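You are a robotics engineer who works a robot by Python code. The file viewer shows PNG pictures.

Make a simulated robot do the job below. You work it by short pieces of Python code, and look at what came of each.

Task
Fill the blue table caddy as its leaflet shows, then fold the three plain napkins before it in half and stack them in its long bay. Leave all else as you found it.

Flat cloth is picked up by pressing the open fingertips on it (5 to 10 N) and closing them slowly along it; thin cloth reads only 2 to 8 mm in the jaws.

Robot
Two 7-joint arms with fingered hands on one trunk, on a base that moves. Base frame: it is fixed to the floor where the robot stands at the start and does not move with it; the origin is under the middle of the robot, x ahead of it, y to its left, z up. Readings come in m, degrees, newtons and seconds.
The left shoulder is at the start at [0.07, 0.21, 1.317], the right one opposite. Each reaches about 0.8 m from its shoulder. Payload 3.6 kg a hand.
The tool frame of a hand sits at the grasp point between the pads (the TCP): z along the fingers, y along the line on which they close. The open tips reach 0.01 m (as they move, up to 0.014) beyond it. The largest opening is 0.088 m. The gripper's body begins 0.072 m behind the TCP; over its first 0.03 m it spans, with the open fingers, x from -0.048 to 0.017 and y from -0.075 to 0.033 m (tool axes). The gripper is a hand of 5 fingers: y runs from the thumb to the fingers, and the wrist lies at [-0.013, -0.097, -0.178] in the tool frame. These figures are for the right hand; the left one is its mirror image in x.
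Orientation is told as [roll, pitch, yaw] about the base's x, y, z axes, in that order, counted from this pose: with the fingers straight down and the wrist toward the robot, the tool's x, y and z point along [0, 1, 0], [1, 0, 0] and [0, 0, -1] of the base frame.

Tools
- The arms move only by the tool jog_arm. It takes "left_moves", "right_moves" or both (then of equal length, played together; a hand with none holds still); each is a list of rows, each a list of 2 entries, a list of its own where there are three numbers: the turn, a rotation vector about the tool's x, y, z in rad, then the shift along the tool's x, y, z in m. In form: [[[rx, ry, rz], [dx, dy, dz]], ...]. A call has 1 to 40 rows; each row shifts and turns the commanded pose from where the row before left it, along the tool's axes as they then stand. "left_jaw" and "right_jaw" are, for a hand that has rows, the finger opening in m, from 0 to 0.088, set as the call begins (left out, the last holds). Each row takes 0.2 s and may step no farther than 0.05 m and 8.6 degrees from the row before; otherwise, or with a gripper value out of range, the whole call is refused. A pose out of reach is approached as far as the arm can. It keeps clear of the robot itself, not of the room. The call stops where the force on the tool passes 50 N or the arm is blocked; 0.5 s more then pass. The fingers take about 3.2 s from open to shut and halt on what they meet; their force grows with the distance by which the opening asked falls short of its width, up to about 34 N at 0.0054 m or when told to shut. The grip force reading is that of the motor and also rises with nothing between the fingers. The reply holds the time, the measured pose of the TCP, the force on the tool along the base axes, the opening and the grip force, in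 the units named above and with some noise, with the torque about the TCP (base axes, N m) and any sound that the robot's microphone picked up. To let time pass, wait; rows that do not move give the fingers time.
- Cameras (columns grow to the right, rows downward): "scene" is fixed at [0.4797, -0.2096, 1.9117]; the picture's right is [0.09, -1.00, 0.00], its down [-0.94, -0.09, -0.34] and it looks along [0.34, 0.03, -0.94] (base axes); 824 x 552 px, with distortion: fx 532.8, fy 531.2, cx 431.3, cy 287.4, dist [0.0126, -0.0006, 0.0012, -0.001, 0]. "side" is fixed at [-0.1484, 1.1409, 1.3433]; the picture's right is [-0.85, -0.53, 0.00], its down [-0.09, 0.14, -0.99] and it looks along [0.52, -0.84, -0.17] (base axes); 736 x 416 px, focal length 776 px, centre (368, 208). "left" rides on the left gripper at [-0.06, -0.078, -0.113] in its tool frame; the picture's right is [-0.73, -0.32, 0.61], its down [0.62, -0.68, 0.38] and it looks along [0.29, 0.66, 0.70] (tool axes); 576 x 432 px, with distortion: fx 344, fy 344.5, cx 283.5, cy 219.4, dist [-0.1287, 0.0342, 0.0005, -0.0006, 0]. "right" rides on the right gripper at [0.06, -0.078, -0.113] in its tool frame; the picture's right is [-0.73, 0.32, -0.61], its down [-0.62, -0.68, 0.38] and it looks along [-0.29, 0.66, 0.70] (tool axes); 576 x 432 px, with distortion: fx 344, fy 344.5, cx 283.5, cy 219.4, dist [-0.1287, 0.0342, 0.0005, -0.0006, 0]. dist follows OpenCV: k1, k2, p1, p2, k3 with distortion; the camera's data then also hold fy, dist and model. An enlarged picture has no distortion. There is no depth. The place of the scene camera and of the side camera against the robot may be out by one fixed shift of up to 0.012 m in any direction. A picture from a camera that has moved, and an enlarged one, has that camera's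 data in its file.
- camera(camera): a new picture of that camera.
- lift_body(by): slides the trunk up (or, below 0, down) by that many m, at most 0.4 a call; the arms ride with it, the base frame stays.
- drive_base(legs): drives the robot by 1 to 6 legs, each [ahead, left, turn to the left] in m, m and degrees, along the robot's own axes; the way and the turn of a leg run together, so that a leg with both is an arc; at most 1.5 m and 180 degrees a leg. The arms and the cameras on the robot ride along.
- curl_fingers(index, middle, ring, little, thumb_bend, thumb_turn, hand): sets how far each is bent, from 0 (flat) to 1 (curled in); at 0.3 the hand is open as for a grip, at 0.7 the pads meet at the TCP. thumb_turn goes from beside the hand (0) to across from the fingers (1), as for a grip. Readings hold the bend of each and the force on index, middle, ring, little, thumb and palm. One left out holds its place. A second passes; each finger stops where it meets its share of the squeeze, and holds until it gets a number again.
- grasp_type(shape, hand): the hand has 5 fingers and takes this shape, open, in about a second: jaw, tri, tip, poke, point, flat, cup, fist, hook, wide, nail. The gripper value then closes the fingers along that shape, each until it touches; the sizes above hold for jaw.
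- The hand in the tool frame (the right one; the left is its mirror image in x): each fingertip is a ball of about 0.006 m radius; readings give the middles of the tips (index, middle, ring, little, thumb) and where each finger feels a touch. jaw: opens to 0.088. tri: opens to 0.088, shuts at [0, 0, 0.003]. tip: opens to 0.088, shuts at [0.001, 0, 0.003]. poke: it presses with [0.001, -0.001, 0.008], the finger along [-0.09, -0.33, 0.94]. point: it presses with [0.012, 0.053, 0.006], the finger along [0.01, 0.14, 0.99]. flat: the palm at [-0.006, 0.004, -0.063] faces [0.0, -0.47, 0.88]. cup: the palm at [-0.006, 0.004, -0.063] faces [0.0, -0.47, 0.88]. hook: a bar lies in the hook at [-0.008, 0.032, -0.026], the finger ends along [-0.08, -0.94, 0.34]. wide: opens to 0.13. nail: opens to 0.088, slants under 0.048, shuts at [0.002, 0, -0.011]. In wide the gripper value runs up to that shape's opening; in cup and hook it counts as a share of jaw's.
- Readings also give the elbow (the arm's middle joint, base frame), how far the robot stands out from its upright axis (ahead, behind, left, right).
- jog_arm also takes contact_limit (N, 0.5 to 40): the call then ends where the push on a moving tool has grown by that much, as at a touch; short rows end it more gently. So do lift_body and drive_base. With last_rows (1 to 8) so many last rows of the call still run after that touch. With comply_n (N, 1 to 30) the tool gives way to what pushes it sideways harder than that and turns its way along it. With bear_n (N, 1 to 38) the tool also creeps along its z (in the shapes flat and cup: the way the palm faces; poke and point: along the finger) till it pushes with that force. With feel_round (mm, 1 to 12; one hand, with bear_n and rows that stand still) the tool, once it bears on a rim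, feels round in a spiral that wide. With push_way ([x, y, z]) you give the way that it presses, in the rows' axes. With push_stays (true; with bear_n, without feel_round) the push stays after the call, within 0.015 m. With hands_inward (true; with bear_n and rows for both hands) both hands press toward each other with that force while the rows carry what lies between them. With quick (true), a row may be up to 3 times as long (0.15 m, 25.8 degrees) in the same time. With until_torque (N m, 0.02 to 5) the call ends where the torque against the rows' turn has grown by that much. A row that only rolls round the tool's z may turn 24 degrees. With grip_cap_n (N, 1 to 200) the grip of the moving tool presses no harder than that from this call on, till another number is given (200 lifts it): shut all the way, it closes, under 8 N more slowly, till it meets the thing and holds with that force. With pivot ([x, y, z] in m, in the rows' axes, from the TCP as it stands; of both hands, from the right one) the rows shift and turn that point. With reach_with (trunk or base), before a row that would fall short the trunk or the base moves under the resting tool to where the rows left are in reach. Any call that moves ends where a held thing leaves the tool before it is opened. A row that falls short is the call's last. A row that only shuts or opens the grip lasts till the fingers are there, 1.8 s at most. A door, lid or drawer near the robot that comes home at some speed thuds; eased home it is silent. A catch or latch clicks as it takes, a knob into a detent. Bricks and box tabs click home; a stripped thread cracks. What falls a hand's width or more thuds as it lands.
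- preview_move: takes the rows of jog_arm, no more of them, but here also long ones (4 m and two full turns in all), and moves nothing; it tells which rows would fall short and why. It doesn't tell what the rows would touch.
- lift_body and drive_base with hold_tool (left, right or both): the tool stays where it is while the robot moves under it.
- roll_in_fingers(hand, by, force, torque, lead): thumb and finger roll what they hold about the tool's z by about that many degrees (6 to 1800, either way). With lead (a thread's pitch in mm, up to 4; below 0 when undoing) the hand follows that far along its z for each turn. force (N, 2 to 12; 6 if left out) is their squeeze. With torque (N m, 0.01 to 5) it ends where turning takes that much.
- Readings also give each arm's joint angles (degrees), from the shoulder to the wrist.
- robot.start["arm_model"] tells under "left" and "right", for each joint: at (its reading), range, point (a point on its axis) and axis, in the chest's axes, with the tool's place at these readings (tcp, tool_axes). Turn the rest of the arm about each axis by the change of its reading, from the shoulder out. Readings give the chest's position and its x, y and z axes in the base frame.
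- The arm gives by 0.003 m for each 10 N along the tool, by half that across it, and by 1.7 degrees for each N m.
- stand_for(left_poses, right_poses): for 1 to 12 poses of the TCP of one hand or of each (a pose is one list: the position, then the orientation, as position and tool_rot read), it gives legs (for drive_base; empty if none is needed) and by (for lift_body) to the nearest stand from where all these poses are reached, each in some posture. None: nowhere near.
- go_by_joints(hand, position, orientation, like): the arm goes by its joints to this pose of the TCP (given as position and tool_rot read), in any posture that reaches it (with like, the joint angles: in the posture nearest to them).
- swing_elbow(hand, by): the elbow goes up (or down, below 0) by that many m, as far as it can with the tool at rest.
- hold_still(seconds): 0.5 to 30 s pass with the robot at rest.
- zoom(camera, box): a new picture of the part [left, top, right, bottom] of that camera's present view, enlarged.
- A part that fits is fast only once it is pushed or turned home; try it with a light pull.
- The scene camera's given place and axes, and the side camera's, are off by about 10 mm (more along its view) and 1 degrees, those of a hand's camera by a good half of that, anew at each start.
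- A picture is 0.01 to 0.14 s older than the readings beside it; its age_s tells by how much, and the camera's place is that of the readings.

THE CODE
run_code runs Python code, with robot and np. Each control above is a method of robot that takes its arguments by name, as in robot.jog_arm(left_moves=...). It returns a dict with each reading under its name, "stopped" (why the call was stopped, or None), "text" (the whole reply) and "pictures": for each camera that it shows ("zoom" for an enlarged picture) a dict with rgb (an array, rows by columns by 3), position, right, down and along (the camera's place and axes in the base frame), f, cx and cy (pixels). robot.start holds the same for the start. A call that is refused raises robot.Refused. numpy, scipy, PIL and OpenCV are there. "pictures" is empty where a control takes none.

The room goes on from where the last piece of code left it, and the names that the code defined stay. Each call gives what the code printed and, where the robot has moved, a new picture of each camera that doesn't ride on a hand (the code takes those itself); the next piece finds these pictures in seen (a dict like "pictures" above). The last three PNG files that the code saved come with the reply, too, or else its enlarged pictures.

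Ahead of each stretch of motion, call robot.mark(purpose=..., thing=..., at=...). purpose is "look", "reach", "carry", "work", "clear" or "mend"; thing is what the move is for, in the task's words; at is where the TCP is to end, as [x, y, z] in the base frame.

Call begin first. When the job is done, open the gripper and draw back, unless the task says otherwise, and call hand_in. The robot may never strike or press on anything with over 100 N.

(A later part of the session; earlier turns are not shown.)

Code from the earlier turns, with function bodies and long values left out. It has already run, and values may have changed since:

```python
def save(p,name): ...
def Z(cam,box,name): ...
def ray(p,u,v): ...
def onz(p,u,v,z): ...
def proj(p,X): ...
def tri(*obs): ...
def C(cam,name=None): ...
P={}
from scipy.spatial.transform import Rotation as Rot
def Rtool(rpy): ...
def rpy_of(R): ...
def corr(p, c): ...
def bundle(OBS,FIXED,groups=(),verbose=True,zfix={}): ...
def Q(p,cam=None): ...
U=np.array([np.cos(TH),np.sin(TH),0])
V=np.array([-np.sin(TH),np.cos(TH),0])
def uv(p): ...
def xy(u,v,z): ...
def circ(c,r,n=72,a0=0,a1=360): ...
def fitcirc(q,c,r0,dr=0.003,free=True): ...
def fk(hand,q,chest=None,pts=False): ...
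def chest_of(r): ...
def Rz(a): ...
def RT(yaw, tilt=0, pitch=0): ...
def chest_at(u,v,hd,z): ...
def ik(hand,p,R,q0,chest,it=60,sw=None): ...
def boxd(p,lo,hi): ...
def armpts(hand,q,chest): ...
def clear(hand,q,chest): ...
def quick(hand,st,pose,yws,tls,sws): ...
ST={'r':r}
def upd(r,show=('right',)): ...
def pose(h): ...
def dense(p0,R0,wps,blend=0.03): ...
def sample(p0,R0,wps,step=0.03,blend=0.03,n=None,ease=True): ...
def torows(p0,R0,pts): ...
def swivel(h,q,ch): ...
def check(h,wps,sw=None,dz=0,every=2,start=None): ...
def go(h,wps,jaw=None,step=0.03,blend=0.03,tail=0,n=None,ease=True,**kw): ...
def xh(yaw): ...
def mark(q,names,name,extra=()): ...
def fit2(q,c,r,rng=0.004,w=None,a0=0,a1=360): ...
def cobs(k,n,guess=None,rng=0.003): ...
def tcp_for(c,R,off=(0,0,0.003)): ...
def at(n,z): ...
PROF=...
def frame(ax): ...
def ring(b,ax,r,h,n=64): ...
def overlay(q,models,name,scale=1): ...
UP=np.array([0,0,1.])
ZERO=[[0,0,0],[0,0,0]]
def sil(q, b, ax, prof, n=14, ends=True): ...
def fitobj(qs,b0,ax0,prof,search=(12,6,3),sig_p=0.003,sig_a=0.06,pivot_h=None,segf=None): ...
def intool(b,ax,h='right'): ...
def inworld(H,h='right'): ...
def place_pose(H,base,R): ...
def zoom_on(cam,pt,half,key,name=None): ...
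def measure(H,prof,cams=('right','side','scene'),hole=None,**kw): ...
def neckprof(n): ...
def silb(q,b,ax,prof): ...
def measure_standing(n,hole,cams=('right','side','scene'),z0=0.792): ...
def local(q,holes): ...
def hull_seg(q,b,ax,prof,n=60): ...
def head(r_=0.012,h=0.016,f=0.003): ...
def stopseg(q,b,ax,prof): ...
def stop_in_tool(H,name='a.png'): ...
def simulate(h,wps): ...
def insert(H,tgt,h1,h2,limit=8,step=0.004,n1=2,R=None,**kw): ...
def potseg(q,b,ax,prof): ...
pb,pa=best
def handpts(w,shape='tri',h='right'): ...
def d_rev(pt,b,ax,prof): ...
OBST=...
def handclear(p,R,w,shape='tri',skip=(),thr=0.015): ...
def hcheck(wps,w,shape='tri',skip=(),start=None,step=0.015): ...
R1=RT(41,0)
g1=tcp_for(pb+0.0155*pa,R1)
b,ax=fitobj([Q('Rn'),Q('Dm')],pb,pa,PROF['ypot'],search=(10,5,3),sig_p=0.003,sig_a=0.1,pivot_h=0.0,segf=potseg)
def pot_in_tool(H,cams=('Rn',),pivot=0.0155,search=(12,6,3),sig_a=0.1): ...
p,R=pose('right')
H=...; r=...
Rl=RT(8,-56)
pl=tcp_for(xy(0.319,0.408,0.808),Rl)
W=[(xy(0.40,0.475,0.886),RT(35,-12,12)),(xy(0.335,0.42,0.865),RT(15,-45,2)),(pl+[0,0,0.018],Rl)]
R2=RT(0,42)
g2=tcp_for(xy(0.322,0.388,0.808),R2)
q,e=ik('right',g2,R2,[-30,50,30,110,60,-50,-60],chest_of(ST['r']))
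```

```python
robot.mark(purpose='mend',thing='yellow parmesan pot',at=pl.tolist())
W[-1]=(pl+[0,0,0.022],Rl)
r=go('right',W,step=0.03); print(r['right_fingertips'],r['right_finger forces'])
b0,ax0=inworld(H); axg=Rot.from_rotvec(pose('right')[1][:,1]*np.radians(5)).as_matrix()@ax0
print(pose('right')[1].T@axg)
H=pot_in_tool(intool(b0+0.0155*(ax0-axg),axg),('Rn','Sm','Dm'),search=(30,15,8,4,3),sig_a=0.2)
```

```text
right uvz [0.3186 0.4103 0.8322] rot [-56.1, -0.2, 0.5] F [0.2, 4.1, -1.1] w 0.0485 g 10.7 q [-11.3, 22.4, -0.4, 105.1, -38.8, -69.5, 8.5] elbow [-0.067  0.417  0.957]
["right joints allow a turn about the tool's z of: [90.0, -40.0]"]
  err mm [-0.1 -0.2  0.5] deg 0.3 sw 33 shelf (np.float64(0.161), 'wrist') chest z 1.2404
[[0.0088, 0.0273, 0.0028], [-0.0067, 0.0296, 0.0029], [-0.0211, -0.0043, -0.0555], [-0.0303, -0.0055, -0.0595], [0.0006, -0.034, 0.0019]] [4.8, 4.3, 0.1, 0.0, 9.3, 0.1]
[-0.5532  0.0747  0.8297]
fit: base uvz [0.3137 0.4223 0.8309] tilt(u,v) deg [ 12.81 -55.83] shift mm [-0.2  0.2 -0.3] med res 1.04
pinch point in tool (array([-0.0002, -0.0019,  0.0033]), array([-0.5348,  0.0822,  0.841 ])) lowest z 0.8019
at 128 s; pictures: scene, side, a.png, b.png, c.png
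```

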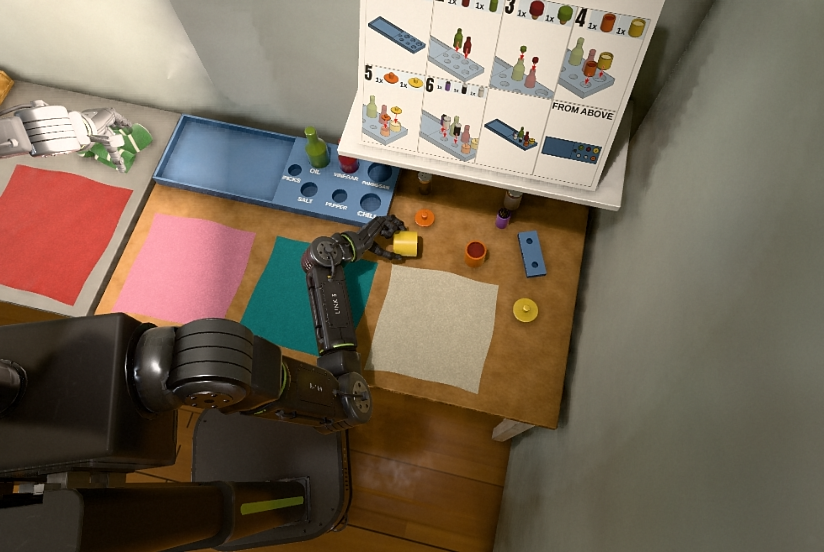

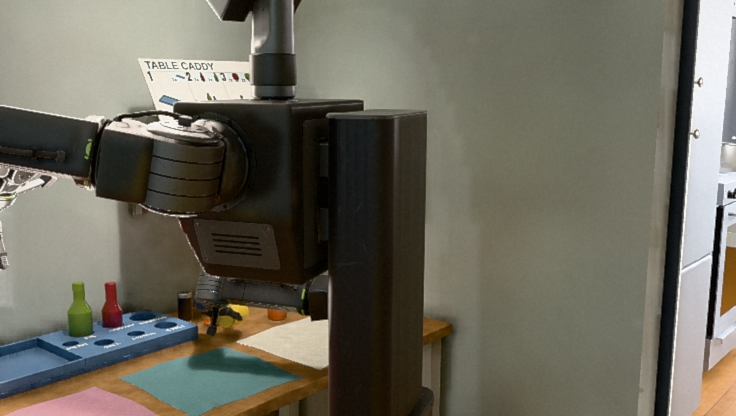

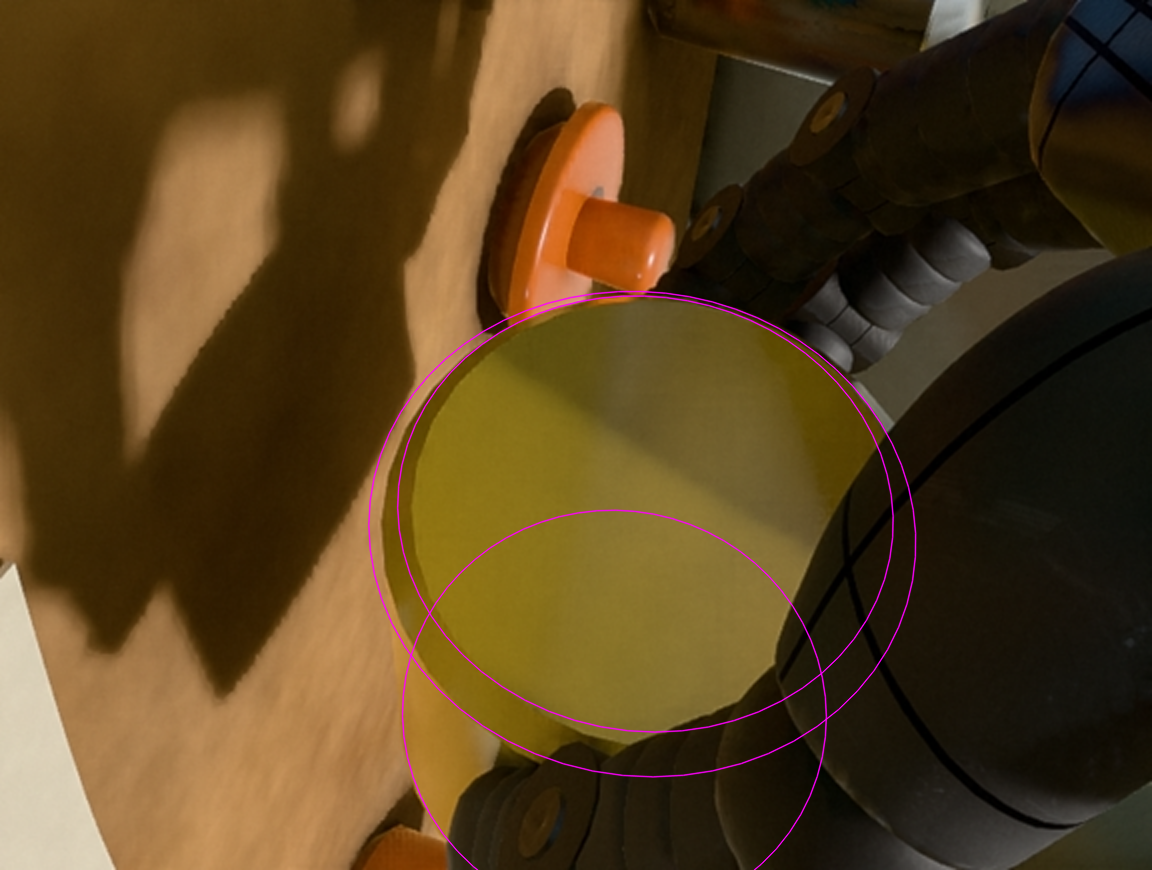

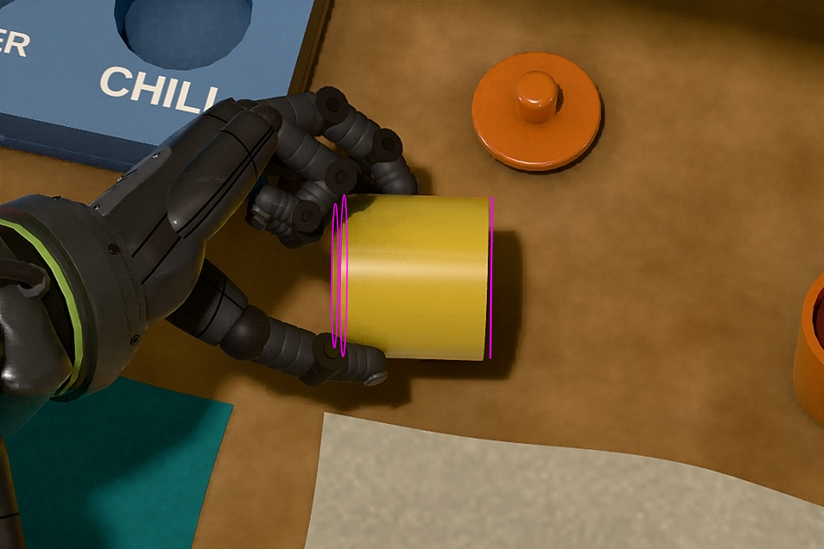

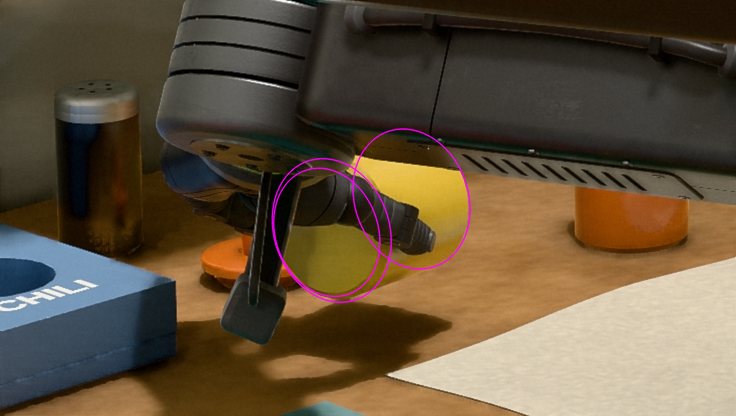

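```python
p,R=pose('right')
r=go('right',[(p+0.002*U+[0,0,-0.027],R)],step=0.005,ease=False,contact_limit=4)
r=upd(robot.jog_arm(right_moves=[ZERO]*2,right_jaw=0.074))
b0,ax0=inworld(H); ax0=ax0-ax0[2]*UP; ax0/=np.linalg.norm(ax0); b0[2]=0.8077
H=pot_in_tool(intool(b0,ax0),('Rn','Sm','Dm'),search=(15,8,4,3),sig_a=0.05)
```

```text
STOPPED: stopped in row 6 (right hand): the force on the tool changed by as much as was asked; the commanded pose now lies on the row's line, as far along as the tool got
right uvz [0.32   0.4109 0.8075] rot [-56.2, -0.2, 0.4] F [-0.2, 4.1, 0.5] w 0.0485 g 9.8 q [-10.5, 21.3, -1.3, 99.8, -41.4, -66.4, 12.1] elbow [-0.066  0.423  0.954]
["right joints allow a turn about the tool's z of: [100.0, -150.0]", "stopped in row 6 (right hand): the force on the tool changed by as much as was asked; the commanded pose now lies on the row's line, as far along as the tool got"]
  err mm [-0.6  0.6  2.3] deg 0.1 sw 32 shelf (np.float64(0.18), 'wrist') chest z 1.2403
right uvz [0.32   0.4102 0.8059] rot [-56.2, -0.2, 0.4] F [0.1, 3.7, -0.2] w 0.0735 g 0.1 q [-10.5, 21.3, -1.3, 99.5, -41.5, -66.2, 12.3] elbow [-0.066  0.423  0.954]
["right joints allow a turn about the tool's z of: [100.0, -150.0]"]
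fit: base uvz [0.3159 0.4243 0.8078] tilt(u,v) deg [ 13.9  -55.58] shift mm [ 1.4  2.  -0.2] med res 0.75
pinch point in tool (array([-0.0018, -0.0005, -0.0002]), array([-0.5392,  0.1034,  0.8358])) lowest z 0.7792
at 132 s; pictures: scene, side, a.png, b.png, c.png
```

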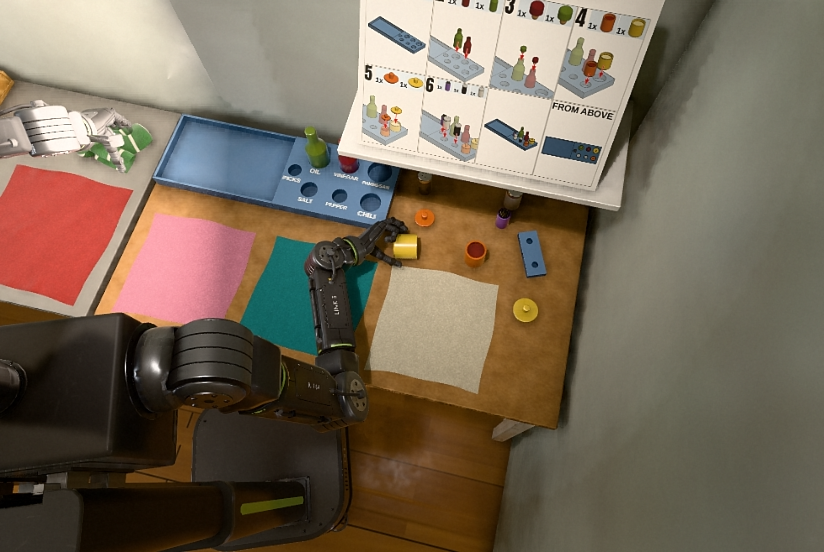

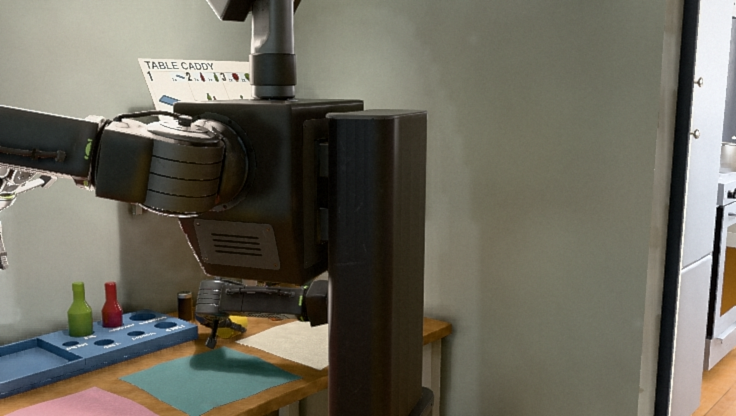

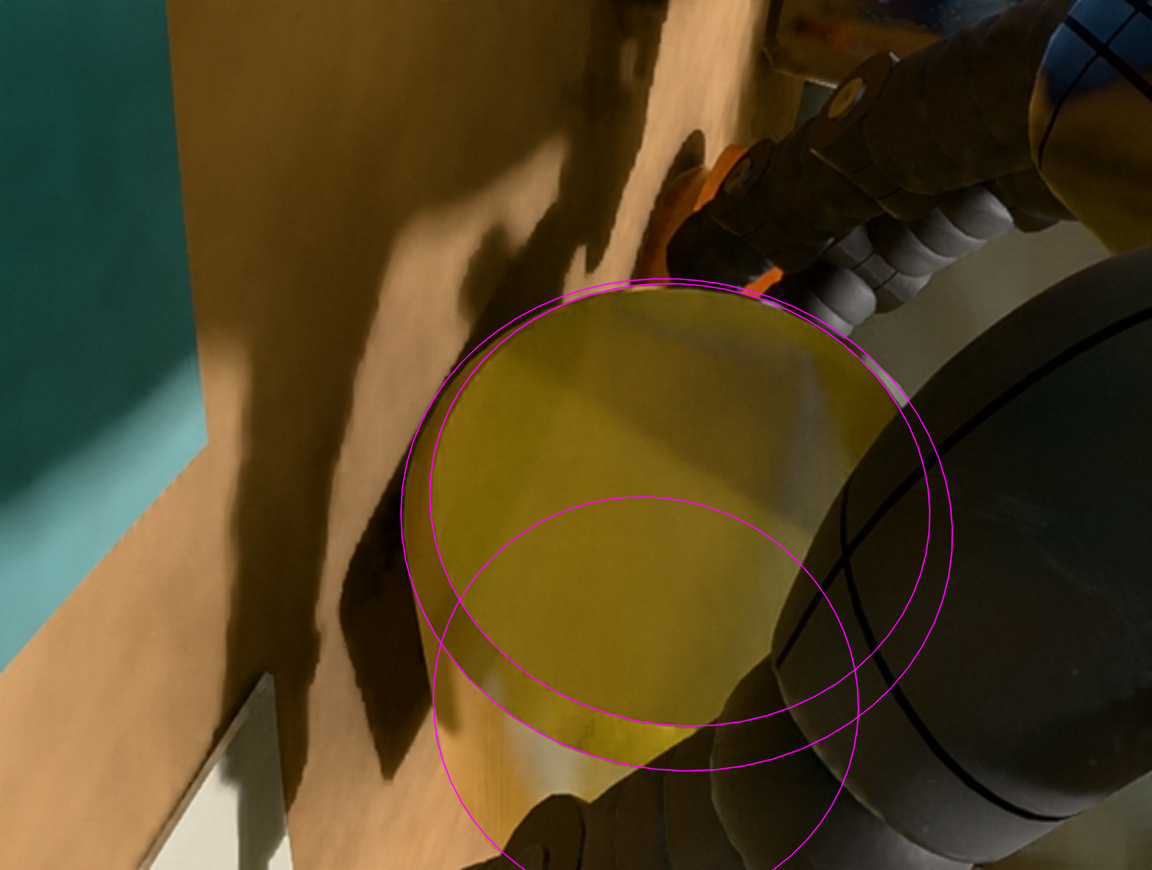

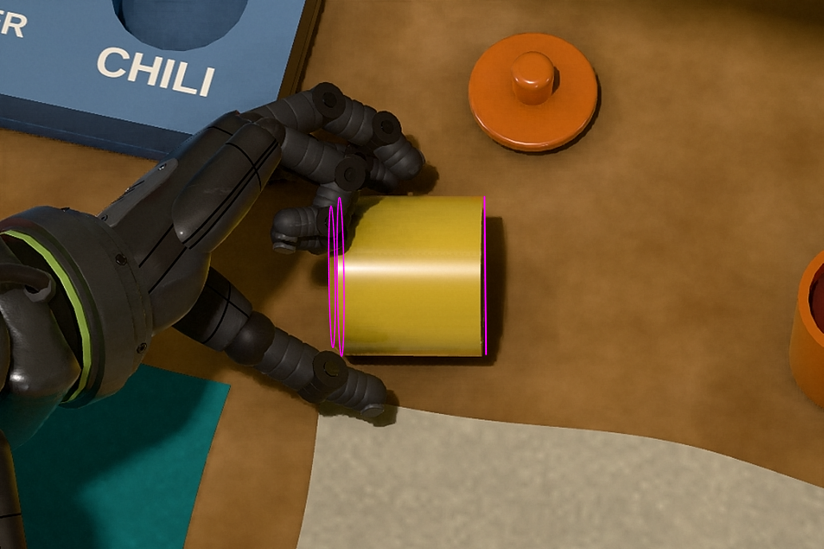

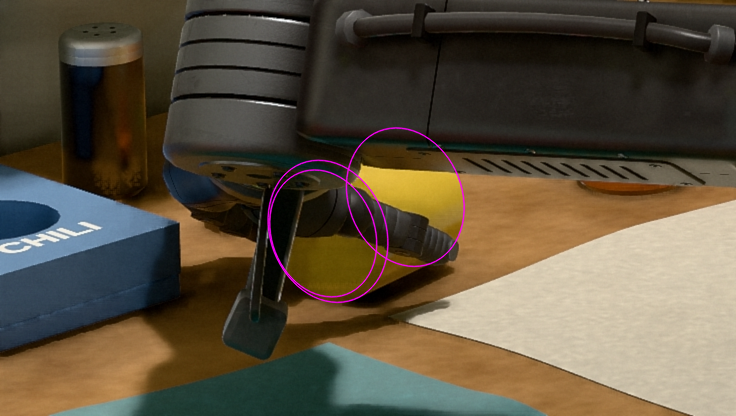

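```python
pb,pa=inworld(H); pa=pa-pa[2]*UP; pa/=np.linalg.norm(pa); pb[2]=0.8077; OBST['ypot']=(pb,pa,PROF['ypot'])
yw=np.degrees(np.arctan2(pa@V,pa@U))+90; print(yw)
R2=RT(yw,42); g2=tcp_for(pb+0.035*pa,R2)
p,R=pose('right')
W=[(pb+0.012*pa+[0,0,0.012],RT(yw-2,-45)),(pb+0.025*pa+[0,0,0.02],RT(yw,0)),(pb+0.036*pa+[0,0,0.012],RT(yw,32)),(g2,R2)]
hcheck(W,0.074,step=0.03); print(simulate('right',W))
print(robot.preview_move(right_moves=torows(p,R,sample(p,R,W)))['text'])
```

```text
14.040579992990047
[0.319 0.412 0.814] {'caddy': (12, 'index'), 'ypot': (8, 'thumb')}
[0.319 0.412 0.82 ] {'ypot': (10, 'index')}
[0.319 0.41  0.821] {'ypot': (10, 'index')}
[0.32  0.409 0.822] {'ypot': (10, 'index')}
[0.32  0.407 0.823] {'ypot': (11, 'index')}
[0.321 0.405 0.825] {'ypot': (11, 'index')}
[0.321 0.403 0.826] {'ypot': (12, 'index')}
[0.322 0.401 0.827] {'ypot': (12, 'index')}
[0.322 0.399 0.827] {'ypot': (12, 'middle')}
[0.323 0.397 0.825] {'ypot': (12, 'middle')}
[0.323 0.395 0.824] {'ypot': (10, 'ring')}
[0.324 0.393 0.822] {'ypot': (8, 'ring')}
[0.324 0.39  0.82 ] {'ypot': (10, 'ring')}
[0.325 0.389 0.816] {'ypot': (10, 'thumb')}
[0.325 0.388 0.81 ] {'ypot': (8, 'thumb')}
(np.float64(0.092), np.float64(45.19364047771032), np.float64(3.666826757677746e-05), array([ -3.,  39.,  27.,  60.,  92., -71., -33.]))
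every row is in reach
right fingertips at the last pose, as now bent (base frame): [[1.01, -0.103, 0.813], [1.011, -0.115, 0.803], [0.969, -0.164, 0.831], [0.969, -0.174, 0.828], [0.925, -0.12, 0.809]]
at 132 s; pictures: scene, side
```

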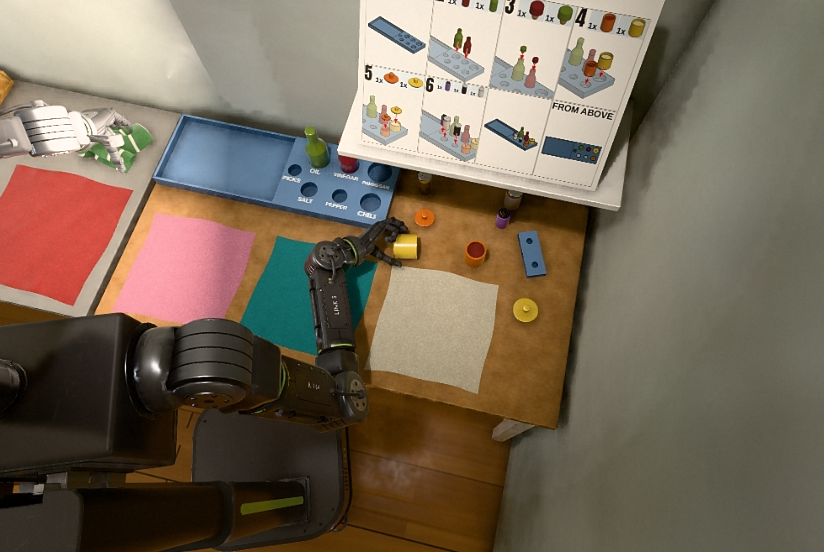

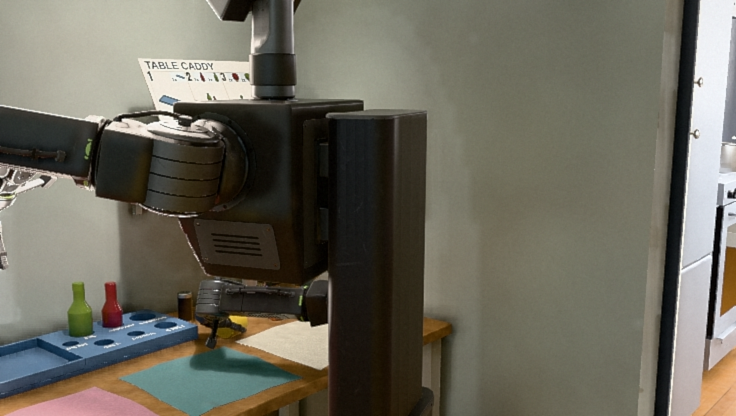

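```python
robot.mark(purpose='mend',thing='yellow parmesan pot',at=g2.tolist())
r=go('right',W,step=0.025,blend=0.02,jaw=0.079)
H=pot_in_tool(intool(pb,pa),('Rn','Sm','Dm'),pivot=0.035,search=(15,8,4,3),sig_a=0.03)
```

```text
right uvz [0.3253 0.388  0.8103] rot [42.1, -0.2, 6.7] F [-0.3, -1.3, 0.5] w 0.0783 g 0.1 q [-4.3, 40.4, 25.4, 60.4, 94.3, -70.3, -33.6] elbow [-0.002  0.343  1.014]
["right joints allow a turn about the tool's z of: [110.0, -20.0]"]
  err mm [ 0.5 -0.4  0.4] deg 0.4 sw 48 shelf (np.float64(0.133), 'wrist') chest z 1.2405
fit: base uvz [0.3156 0.4246 0.8083] tilt(u,v) deg [ 14.1  -55.52] shift mm [-0.1  0.3  0. ] med res 0.50
pinch point in tool (array([ 0.0004, -0.0004,  0.0038]), array([-0.7529, -0.0026, -0.6581])) lowest z 0.7798
at 137 s; pictures: scene, side, a.png, b.png, c.png
```

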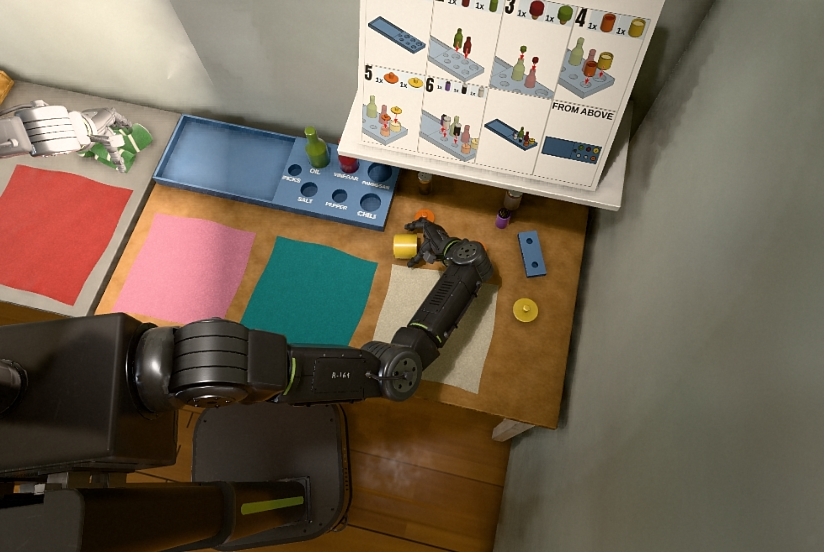

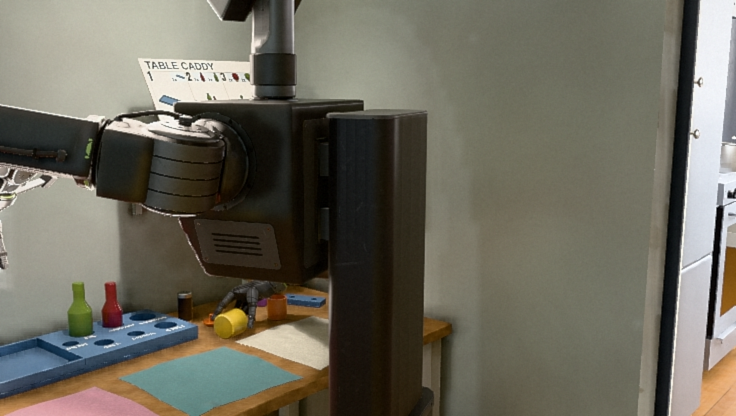

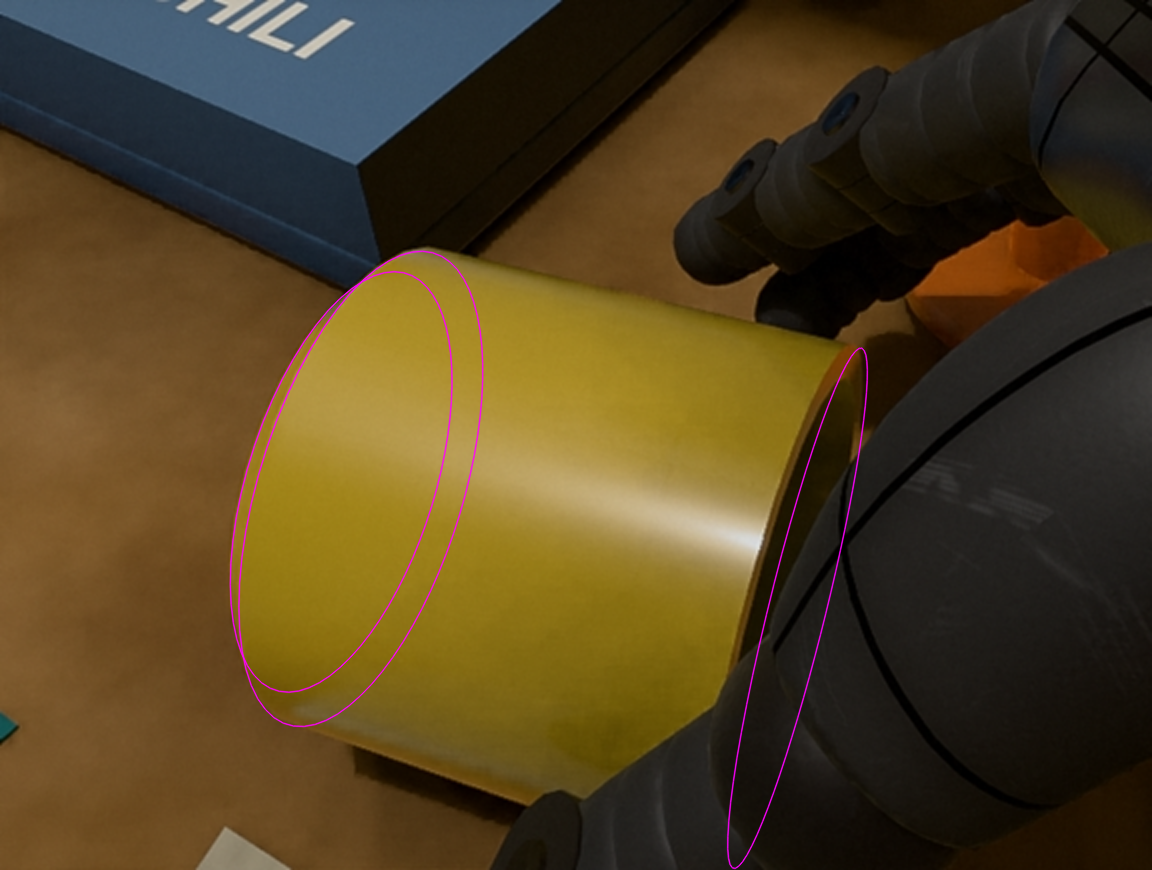

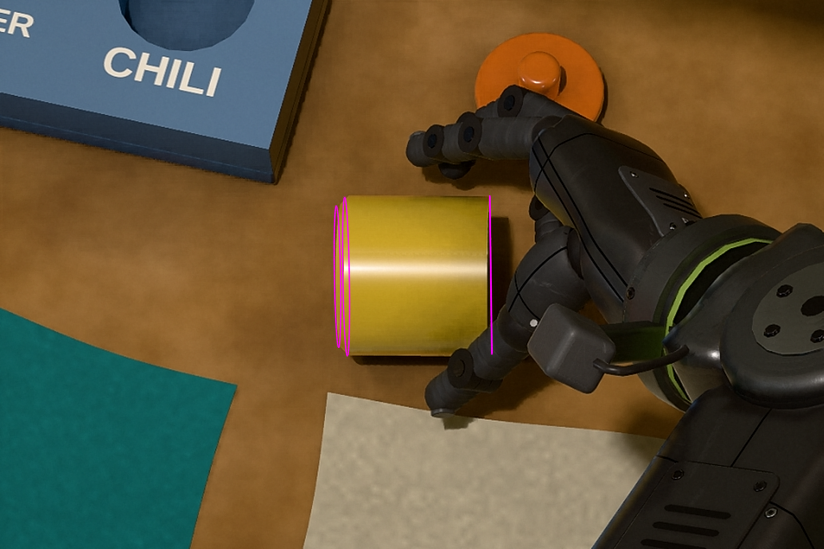

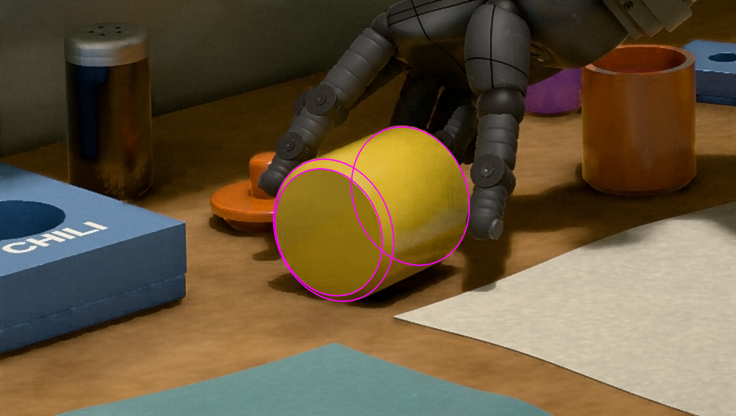

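```python
PROF['ypot']=[(0.0247,0),(0.0277,0.003),(0.0277,0.0526)]
r=upd(robot.jog_arm(right_moves=[ZERO]*2,right_jaw=0.0,grip_cap_n=10)); print(r['right_fingertips'],r['right_finger forces'])
H=pot_in_tool(H,('Rn','Sm','Dm'),pivot=0.035,search=(10,5,3),sig_a=0.03)
p,R=pose('right'); c0=pb+0.035*pa
W=[(p+[0,0,0.022],RT(yw,36)),(tcp_for(c0+[0,0,0.034],RT(yw,0)),RT(yw,0)),(tcp_for(c0+[0,0,0.024],RT(yw,-45)),RT(yw,-45))]
r=go('right',W,step=0.027,blend=0.02); print(r['right_fingertips'],r['right_finger forces'])
b0,ax0=inworld(H); axg=Rot.from_rotvec(pose('right')[1][:,1]*np.radians(-4)).as_matrix()@ax0; print(axg,pose('right')[1].T@axg)
def potseg2(q,b,ax,prof): return hull_seg(q,b,ax,prof,70)+[ring(b,ax,prof[-1][0],prof[-1][1],40),ring(b,ax,prof[-1][0]-0.0037,prof[-1][1],40)]
potseg=potseg2
H=pot_in_tool(intool(b0+0.035*(ax0-axg),axg),('Rn','Sm'),pivot=0.035,search=(30,15,8,4,3),sig_a=0.2)
```

```text
right uvz [0.3257 0.3879 0.81  ] rot [42.0, -0.2, 6.7] F [-0.2, -1.0, 0.7] w 0.049 g 9.5 q [-4.3, 40.4, 25.3, 60.5, 94.2, -70.2, -33.6] elbow [-0.002  0.343  1.014]
["right joints allow a turn about the tool's z of: [110.0, -20.0]"]
[[0.0082, 0.03, 0.0023], [-0.007, 0.0296, 0.0029], [-0.0218, -0.0062, -0.0528], [-0.0315, -0.0063, -0.0571], [-0.0006, -0.0326, 0.0016]] [4.4, 4.9, 0.0, 0.0, 9.2, 0.0]
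fit: base uvz [0.3157 0.4243 0.8087] tilt(u,v) deg [ 13.78 -55.6 ] shift mm [-0.5 -0.1  0.5] med res 0.53
pinch point in tool (array([ 0.0007, -0.0009,  0.0033]), array([-0.7563, -0.0084, -0.6542])) lowest z 0.7799
right uvz [0.3241 0.3928 0.8344] rot [-44.7, 0.4, 6.0] F [-0.1, 2.8, -1.3] w 0.0488 g 10.1 q [-16.4, 34.9, 2.3, 109.3, -16.6, -65.2, 11.2] elbow [-0.062  0.355  0.992]
["right joints allow a turn about the tool's z of: [190.0, -160.0]"]
  err mm [0.2 0.4 0.6] deg 0.6 sw 50 shelf (np.float64(0.138), 'wrist') chest z 1.2405
[[0.0082, 0.03, 0.0023], [-0.007, 0.0296, 0.0029], [-0.0213, -0.0043, -0.0546], [-0.031, -0.0047, -0.0599], [0.0011, -0.0326, 0.0018]] [4.3, 4.9, 0.0, 0.0, 9.4, 0.0]
[-0.0006 -0.0078  1.    ] [-0.7088 -0.0084 -0.7053]
fit: base uvz [0.3242 0.3918 0.7964] tilt(u,v) deg [-1.13 -2.39] shift mm [-0.2 -0.4 -0.2] med res 0.59
pinch point in tool (array([ 0.0006, -0.0011,  0.0037]), array([-0.7279, -0.0361, -0.6847])) lowest z 0.7952
at 143 s; pictures: scene, side, c.png, a.png, b.png
```

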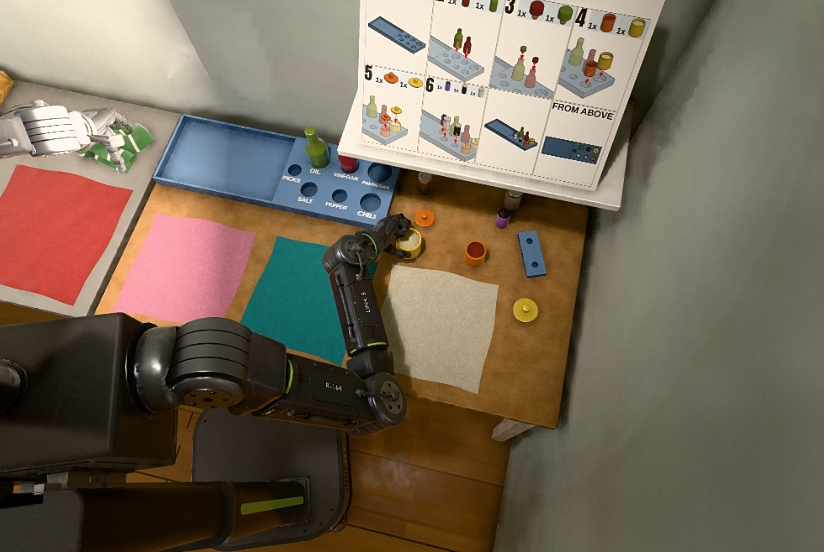

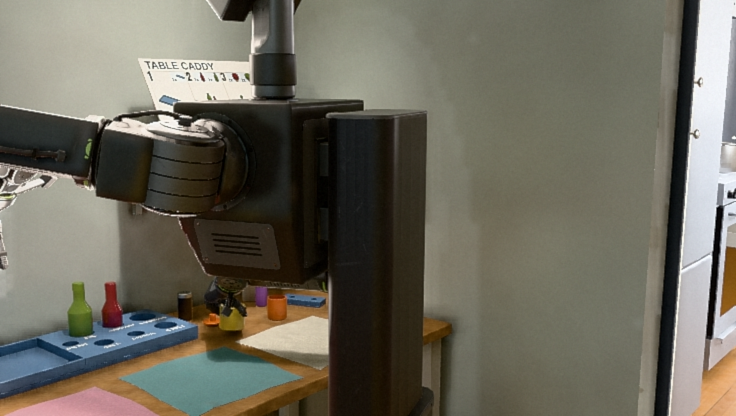

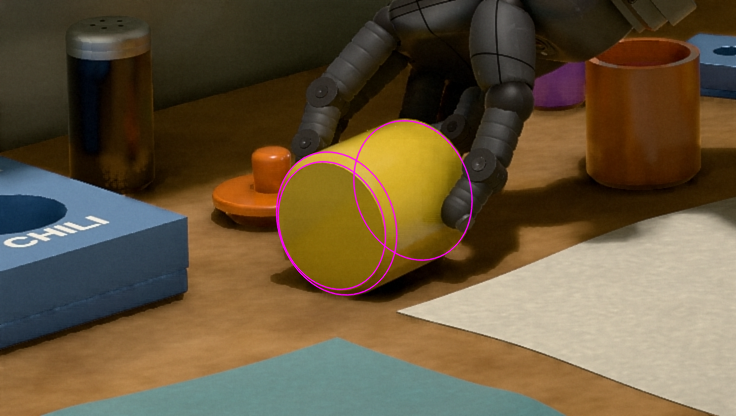

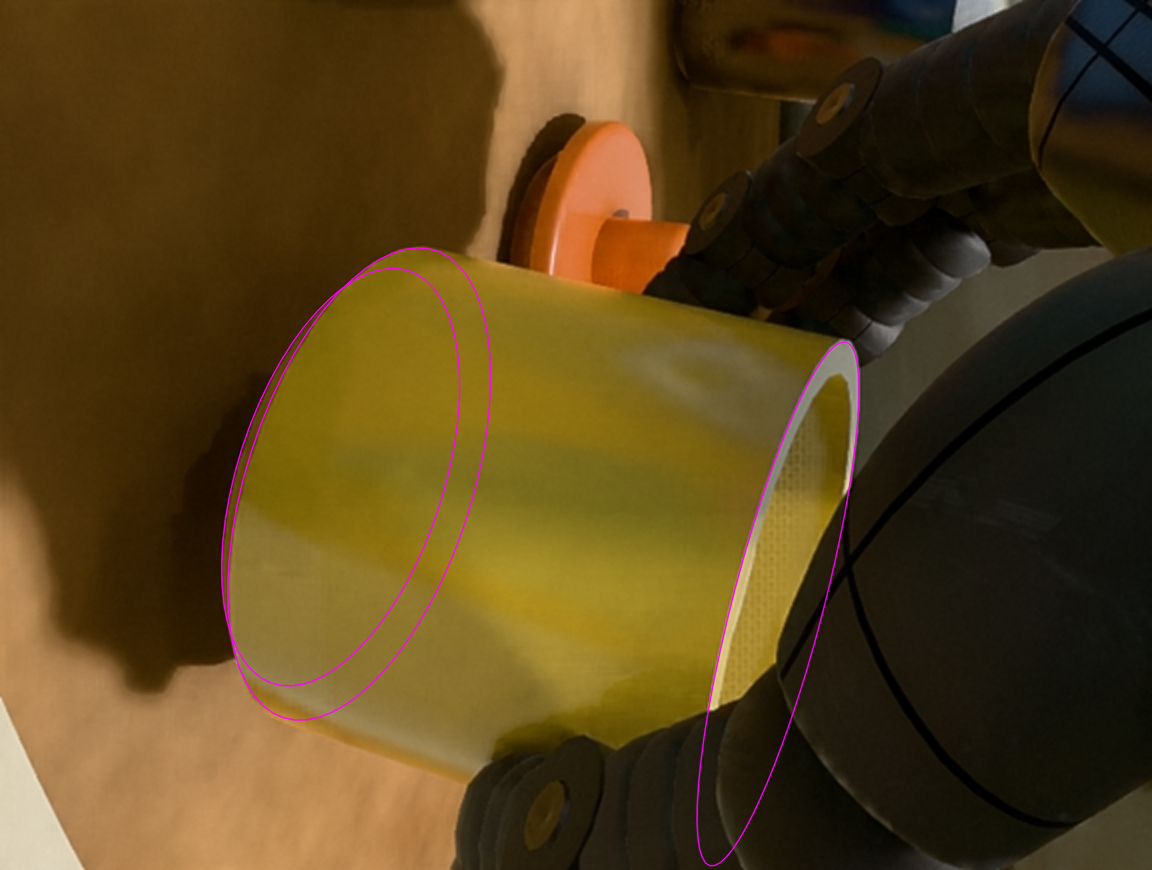

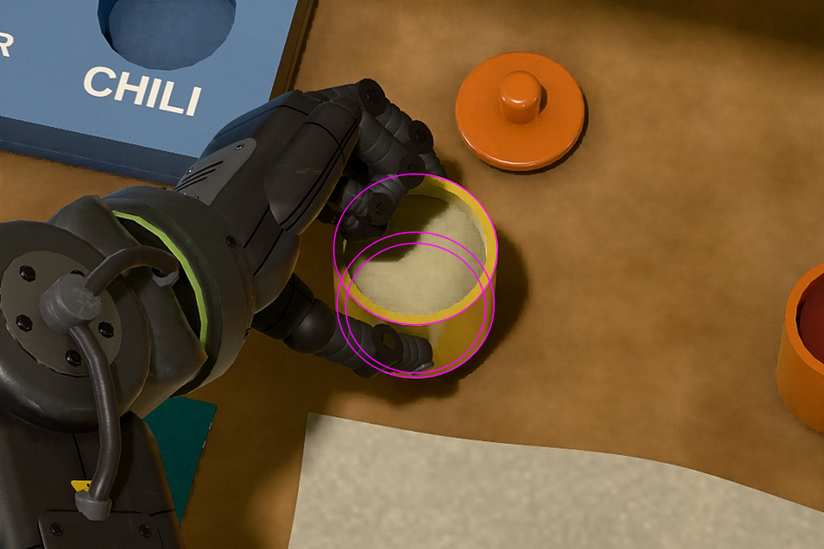

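```python
ch=chest_of(ST['r'])
for yy in (80,90,100,110,120):
    pf,Rf=place_pose(H,at('h_parm',0.792),RT(yy,-45))
    q,e=ik('right',pf,Rf,[20,40,-10,70,60,-50,-60],ch)
    print(yy,handclear(pf,Rf,0.05,skip=('ypot',),thr=0.02),handclear(pf,Rf,0.064,skip=('ypot',),thr=0.02),q.round(),round(e,4),clear('right',q,ch))
pf,Rf=place_pose(H,at('h_parm',0.830),RT(105,-45))
W=[place_pose(H,xy(0.335,0.41,0.835),RT(30,-45)),place_pose(H,xy(0.42,0.47,0.84),RT(80,-45)),(pf,Rf)]
check('right',W+[(pf+[0,0,-0.038],Rf)],every=2)
hcheck(W+[(pf+[0,0,-0.038],Rf)],0.05,skip=('ypot',),step=0.04)
```

```text
80 {'red': (6, 'middle'), 'caddy': (4, 'index')} {'red': (2, 'middle'), 'caddy': (3, 'index')} [  17.   40.  -12.   67.   74.  -34. -102.] 0.0 {'shelf': (np.float64(0.087), 'wrist'), 'wall': (np.float64(0.109), 'flange'), 'table': (np.float64(0.062), 'cam')}
90 {'red': (9, 'middle'), 'caddy': (4, 'index')} {'red': (3, 'middle'), 'caddy': (3, 'index')} [  20.   39.   -8.   60.   86.  -44. -123.] 0.0 {'shelf': (np.float64(0.087), 'wrist'), 'wall': (np.float64(0.101), 'flange'), 'table': (np.float64(0.062), 'cam')}
100 {'caddy': (4, 'index'), 'red': (12, 'middle')} {'red': (7, 'middle'), 'caddy': (3, 'index')} [  26.   38.   -7.   51.   92.  -55. -138.] 0.0 {'shelf': (np.float64(0.084), 'fore'), 'wall': (np.float64(0.091), 'flange'), 'table': (np.float64(0.062), 'cam')}
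110 {'caddy': (4, 'index'), 'red': (16, 'middle')} {'caddy': (3, 'index'), 'red': (10, 'middle')} [  36.   37.   -9.   35.   94.  -66. -153.] 0.0001 {'shelf': (np.float64(0.073), 'fore'), 'wall': (np.float64(0.079), 'flange'), 'table': (np.float64(0.062), 'cam')}
120 {'caddy': (4, 'index'), 'red': (18, 'middle')} {'caddy': (3, 'index'), 'red': (14, 'middle')} [  44.   36.  -12.   23.   94.  -77. -164.] 0.0146 {'shelf': (np.float64(0.056), 'fore'), 'wall': (np.float64(0.076), 'flange'), 'table': (np.float64(0.067), 'cam')}
0 [0.325 0.395 0.839] e0.000 [-17.  36.   2. 110. -15. -64.  10.] sw51 {'shelf': (0.135, 'wrist'), 'wall': (0.263, 'flange')}
2 [0.333 0.409 0.866] e0.000 [-19.  43.   3. 115.  -8. -60.   4.] sw59 {'shelf': (0.124, 'wrist'), 'wall': (0.266, 'flange')}
4 [0.352 0.425 0.874] e0.000 [-21.  50.   2. 114.   1. -50.  -1.] sw68 {'shelf': (0.113, 'wrist'), 'wall': (0.245, 'elbow')}
6 [0.374 0.44  0.875] e0.000 [-19.  59.  -2. 109.  10. -36.  -7.] sw78 {'shelf': (0.097, 'wrist'), 'wall': (0.227, 'elbow')}
8 [0.396 0.456 0.877] e0.000 [-11.  69. -14. 103.  23. -21. -15.] sw90 {'shelf': (0.076, 'wrist'), 'wall': (0.214, 'flange')}
10 [0.42  0.472 0.877] e0.000 [ 29.  78. -63.  94.  55.  -4. -41.] sw107 {'shelf': (0.054, 'wrist'), 'wall': (0.184, 'flange')}
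12 [0.46  0.49  0.872] e0.000 [  89.   65. -139.   76.   42.   22.  -15.] sw133 {'shelf': (0.012, 'fore'), 'wall': (0.133, 'flange')}
14 [0.494 0.505 0.859] e0.000 [  83.   51. -144.   52.   38.   43.   -6.] sw146 {'shelf': (-0.013, 'fore'), 'wall': (0.086, 'flange')}
16 [0.495 0.505 0.83 ] e0.000 [  75.   48. -141.   44.   41.   46.   -7.] sw149 {'shelf': (0.004, 'fore'), 'wall': (0.085, 'flange')}
every row is in reach
right fingertips at the last pose, as now bent (base frame): [[1.145, 0.006, 0.821], [1.155, 0.008, 0.832], [1.127, -0.028, 0.883], [1.131, -0.028, 0.893], [1.157, -0.055, 0.829]]
[0.33  0.404 0.856] {}
[0.338 0.415 0.873] {}
[0.353 0.425 0.874] {}
[0.368 0.436 0.875] {}
[0.383 0.447 0.876] {}
[0.398 0.458 0.877] {}
[0.413 0.468 0.878] {}
[0.437 0.48  0.875] {}
[0.465 0.493 0.872] {}
[0.491 0.504 0.865] {}
[0.495 0.505 0.83 ] {'caddy': (4, 'index'), 'red': (14, 'middle')}
at 143 s; pictures: scene, side
```

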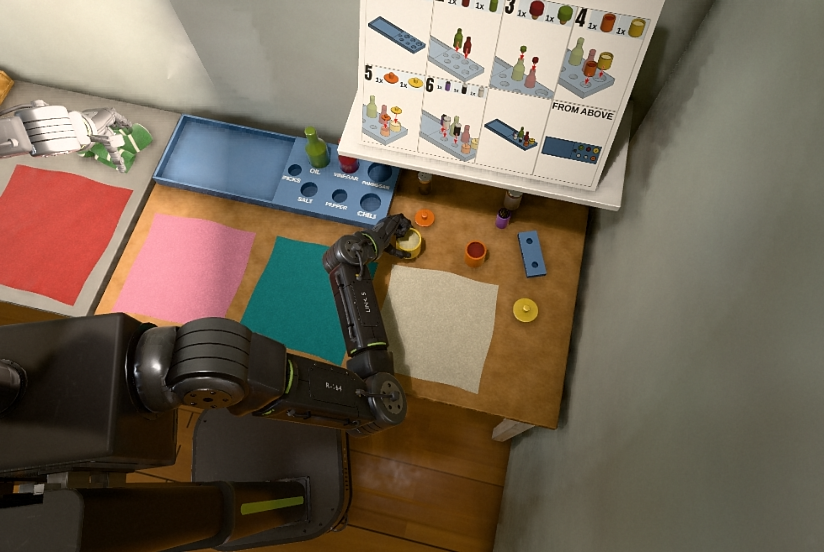

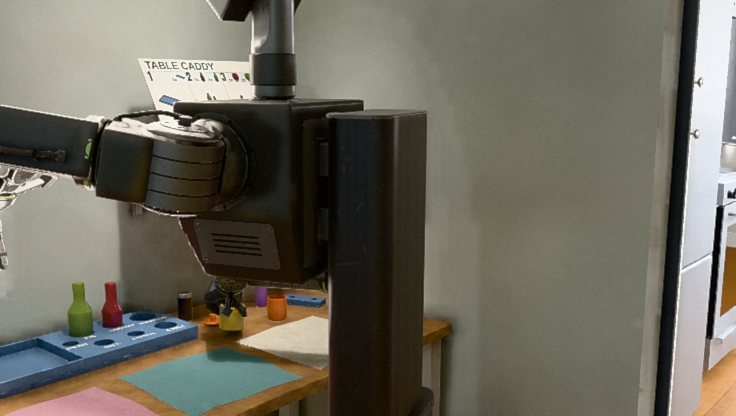

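```python
pf,Rf=place_pose(H,at('h_parm',0.826),RT(100,-45))
robot.mark(purpose='carry',thing='yellow parmesan pot',at=(pf+[0,0,-0.034]).tolist())
W=[place_pose(H,xy(0.33,0.40,0.83),RT(28,-45)),place_pose(H,xy(0.375,0.44,0.838),RT(85,-45))]
r=go('right',W,step=0.03)
W=[place_pose(H,xy(0.47,0.49,0.835),RT(98,-45)),(pf,Rf)]
check('right',W+[(pf+[0,0,-0.034],Rf)],every=2)
H=pot_in_tool(H,('Rn','Sm','Dm'),pivot=0.035,search=(15,8,4,3),sig_a=0.1)
```

```text
right uvz [0.3733 0.441  0.8753] rot [-46.9, 2.2, 77.4] F [-0.9, 3.9, -1.5] w 0.05 g 9.6 q [-12.0, 84.5, -27.1, 98.8, 16.4, 5.3, -6.0] elbow [0.038 0.256 1.194]
["right joints allow a turn about the tool's z of: [100.0, 0.0]"]
  err mm [ 0.5 -0.4 -0.6] deg 0.2 sw 115 shelf (np.float64(0.081), 'wrist') chest z 1.2405
0 [0.381 0.445 0.875] e0.000 [  6.  84. -44.  96.   8.   7.   3.] sw114 {'shelf': (0.074, 'wrist'), 'wall': (0.204, 'elbow')}
2 [0.424 0.468 0.874] e0.000 [ 38.  77. -72.  85. -18.  15.  27.] sw109 {'shelf': (0.048, 'wrist'), 'wall': (0.17, 'flange')}
4 [0.475 0.495 0.87 ] e0.000 [ 49.  66. -76.  68. -27.  28.  31.] sw103 {'shelf': (0.026, 'fore'), 'wall': (0.113, 'flange')}
6 [0.495 0.506 0.839] e0.000 [ 48.  57. -74.  53. -26.  34.  25.] sw99 {'shelf': (0.042, 'fore'), 'wall': (0.091, 'flange')}
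7 [0.495 0.506 0.83 ] e0.000 [ 47.  56. -73.  51. -25.  35.  24.] sw99 {'shelf': (0.048, 'fore'), 'wall': (0.091, 'flange')}
every row is in reach
right fingertips at the last pose, as now bent (base frame): [[1.148, 0.009, 0.821], [1.157, 0.008, 0.833], [1.126, -0.025, 0.884], [1.13, -0.026, 0.894], [1.155, -0.055, 0.83]]
fit: base uvz [0.3763 0.4385 0.8375] tilt(u,v) deg [0.12 0.9 ] shift mm [ 0.8 -0.6  0.2] med res 0.52
pinch point in tool (array([-0.0002, -0.0015,  0.0043]), array([-0.7305, -0.0226, -0.6825])) lowest z 0.8371
at 146 s; pictures: scene, side, a.png, b.png, c.png
```

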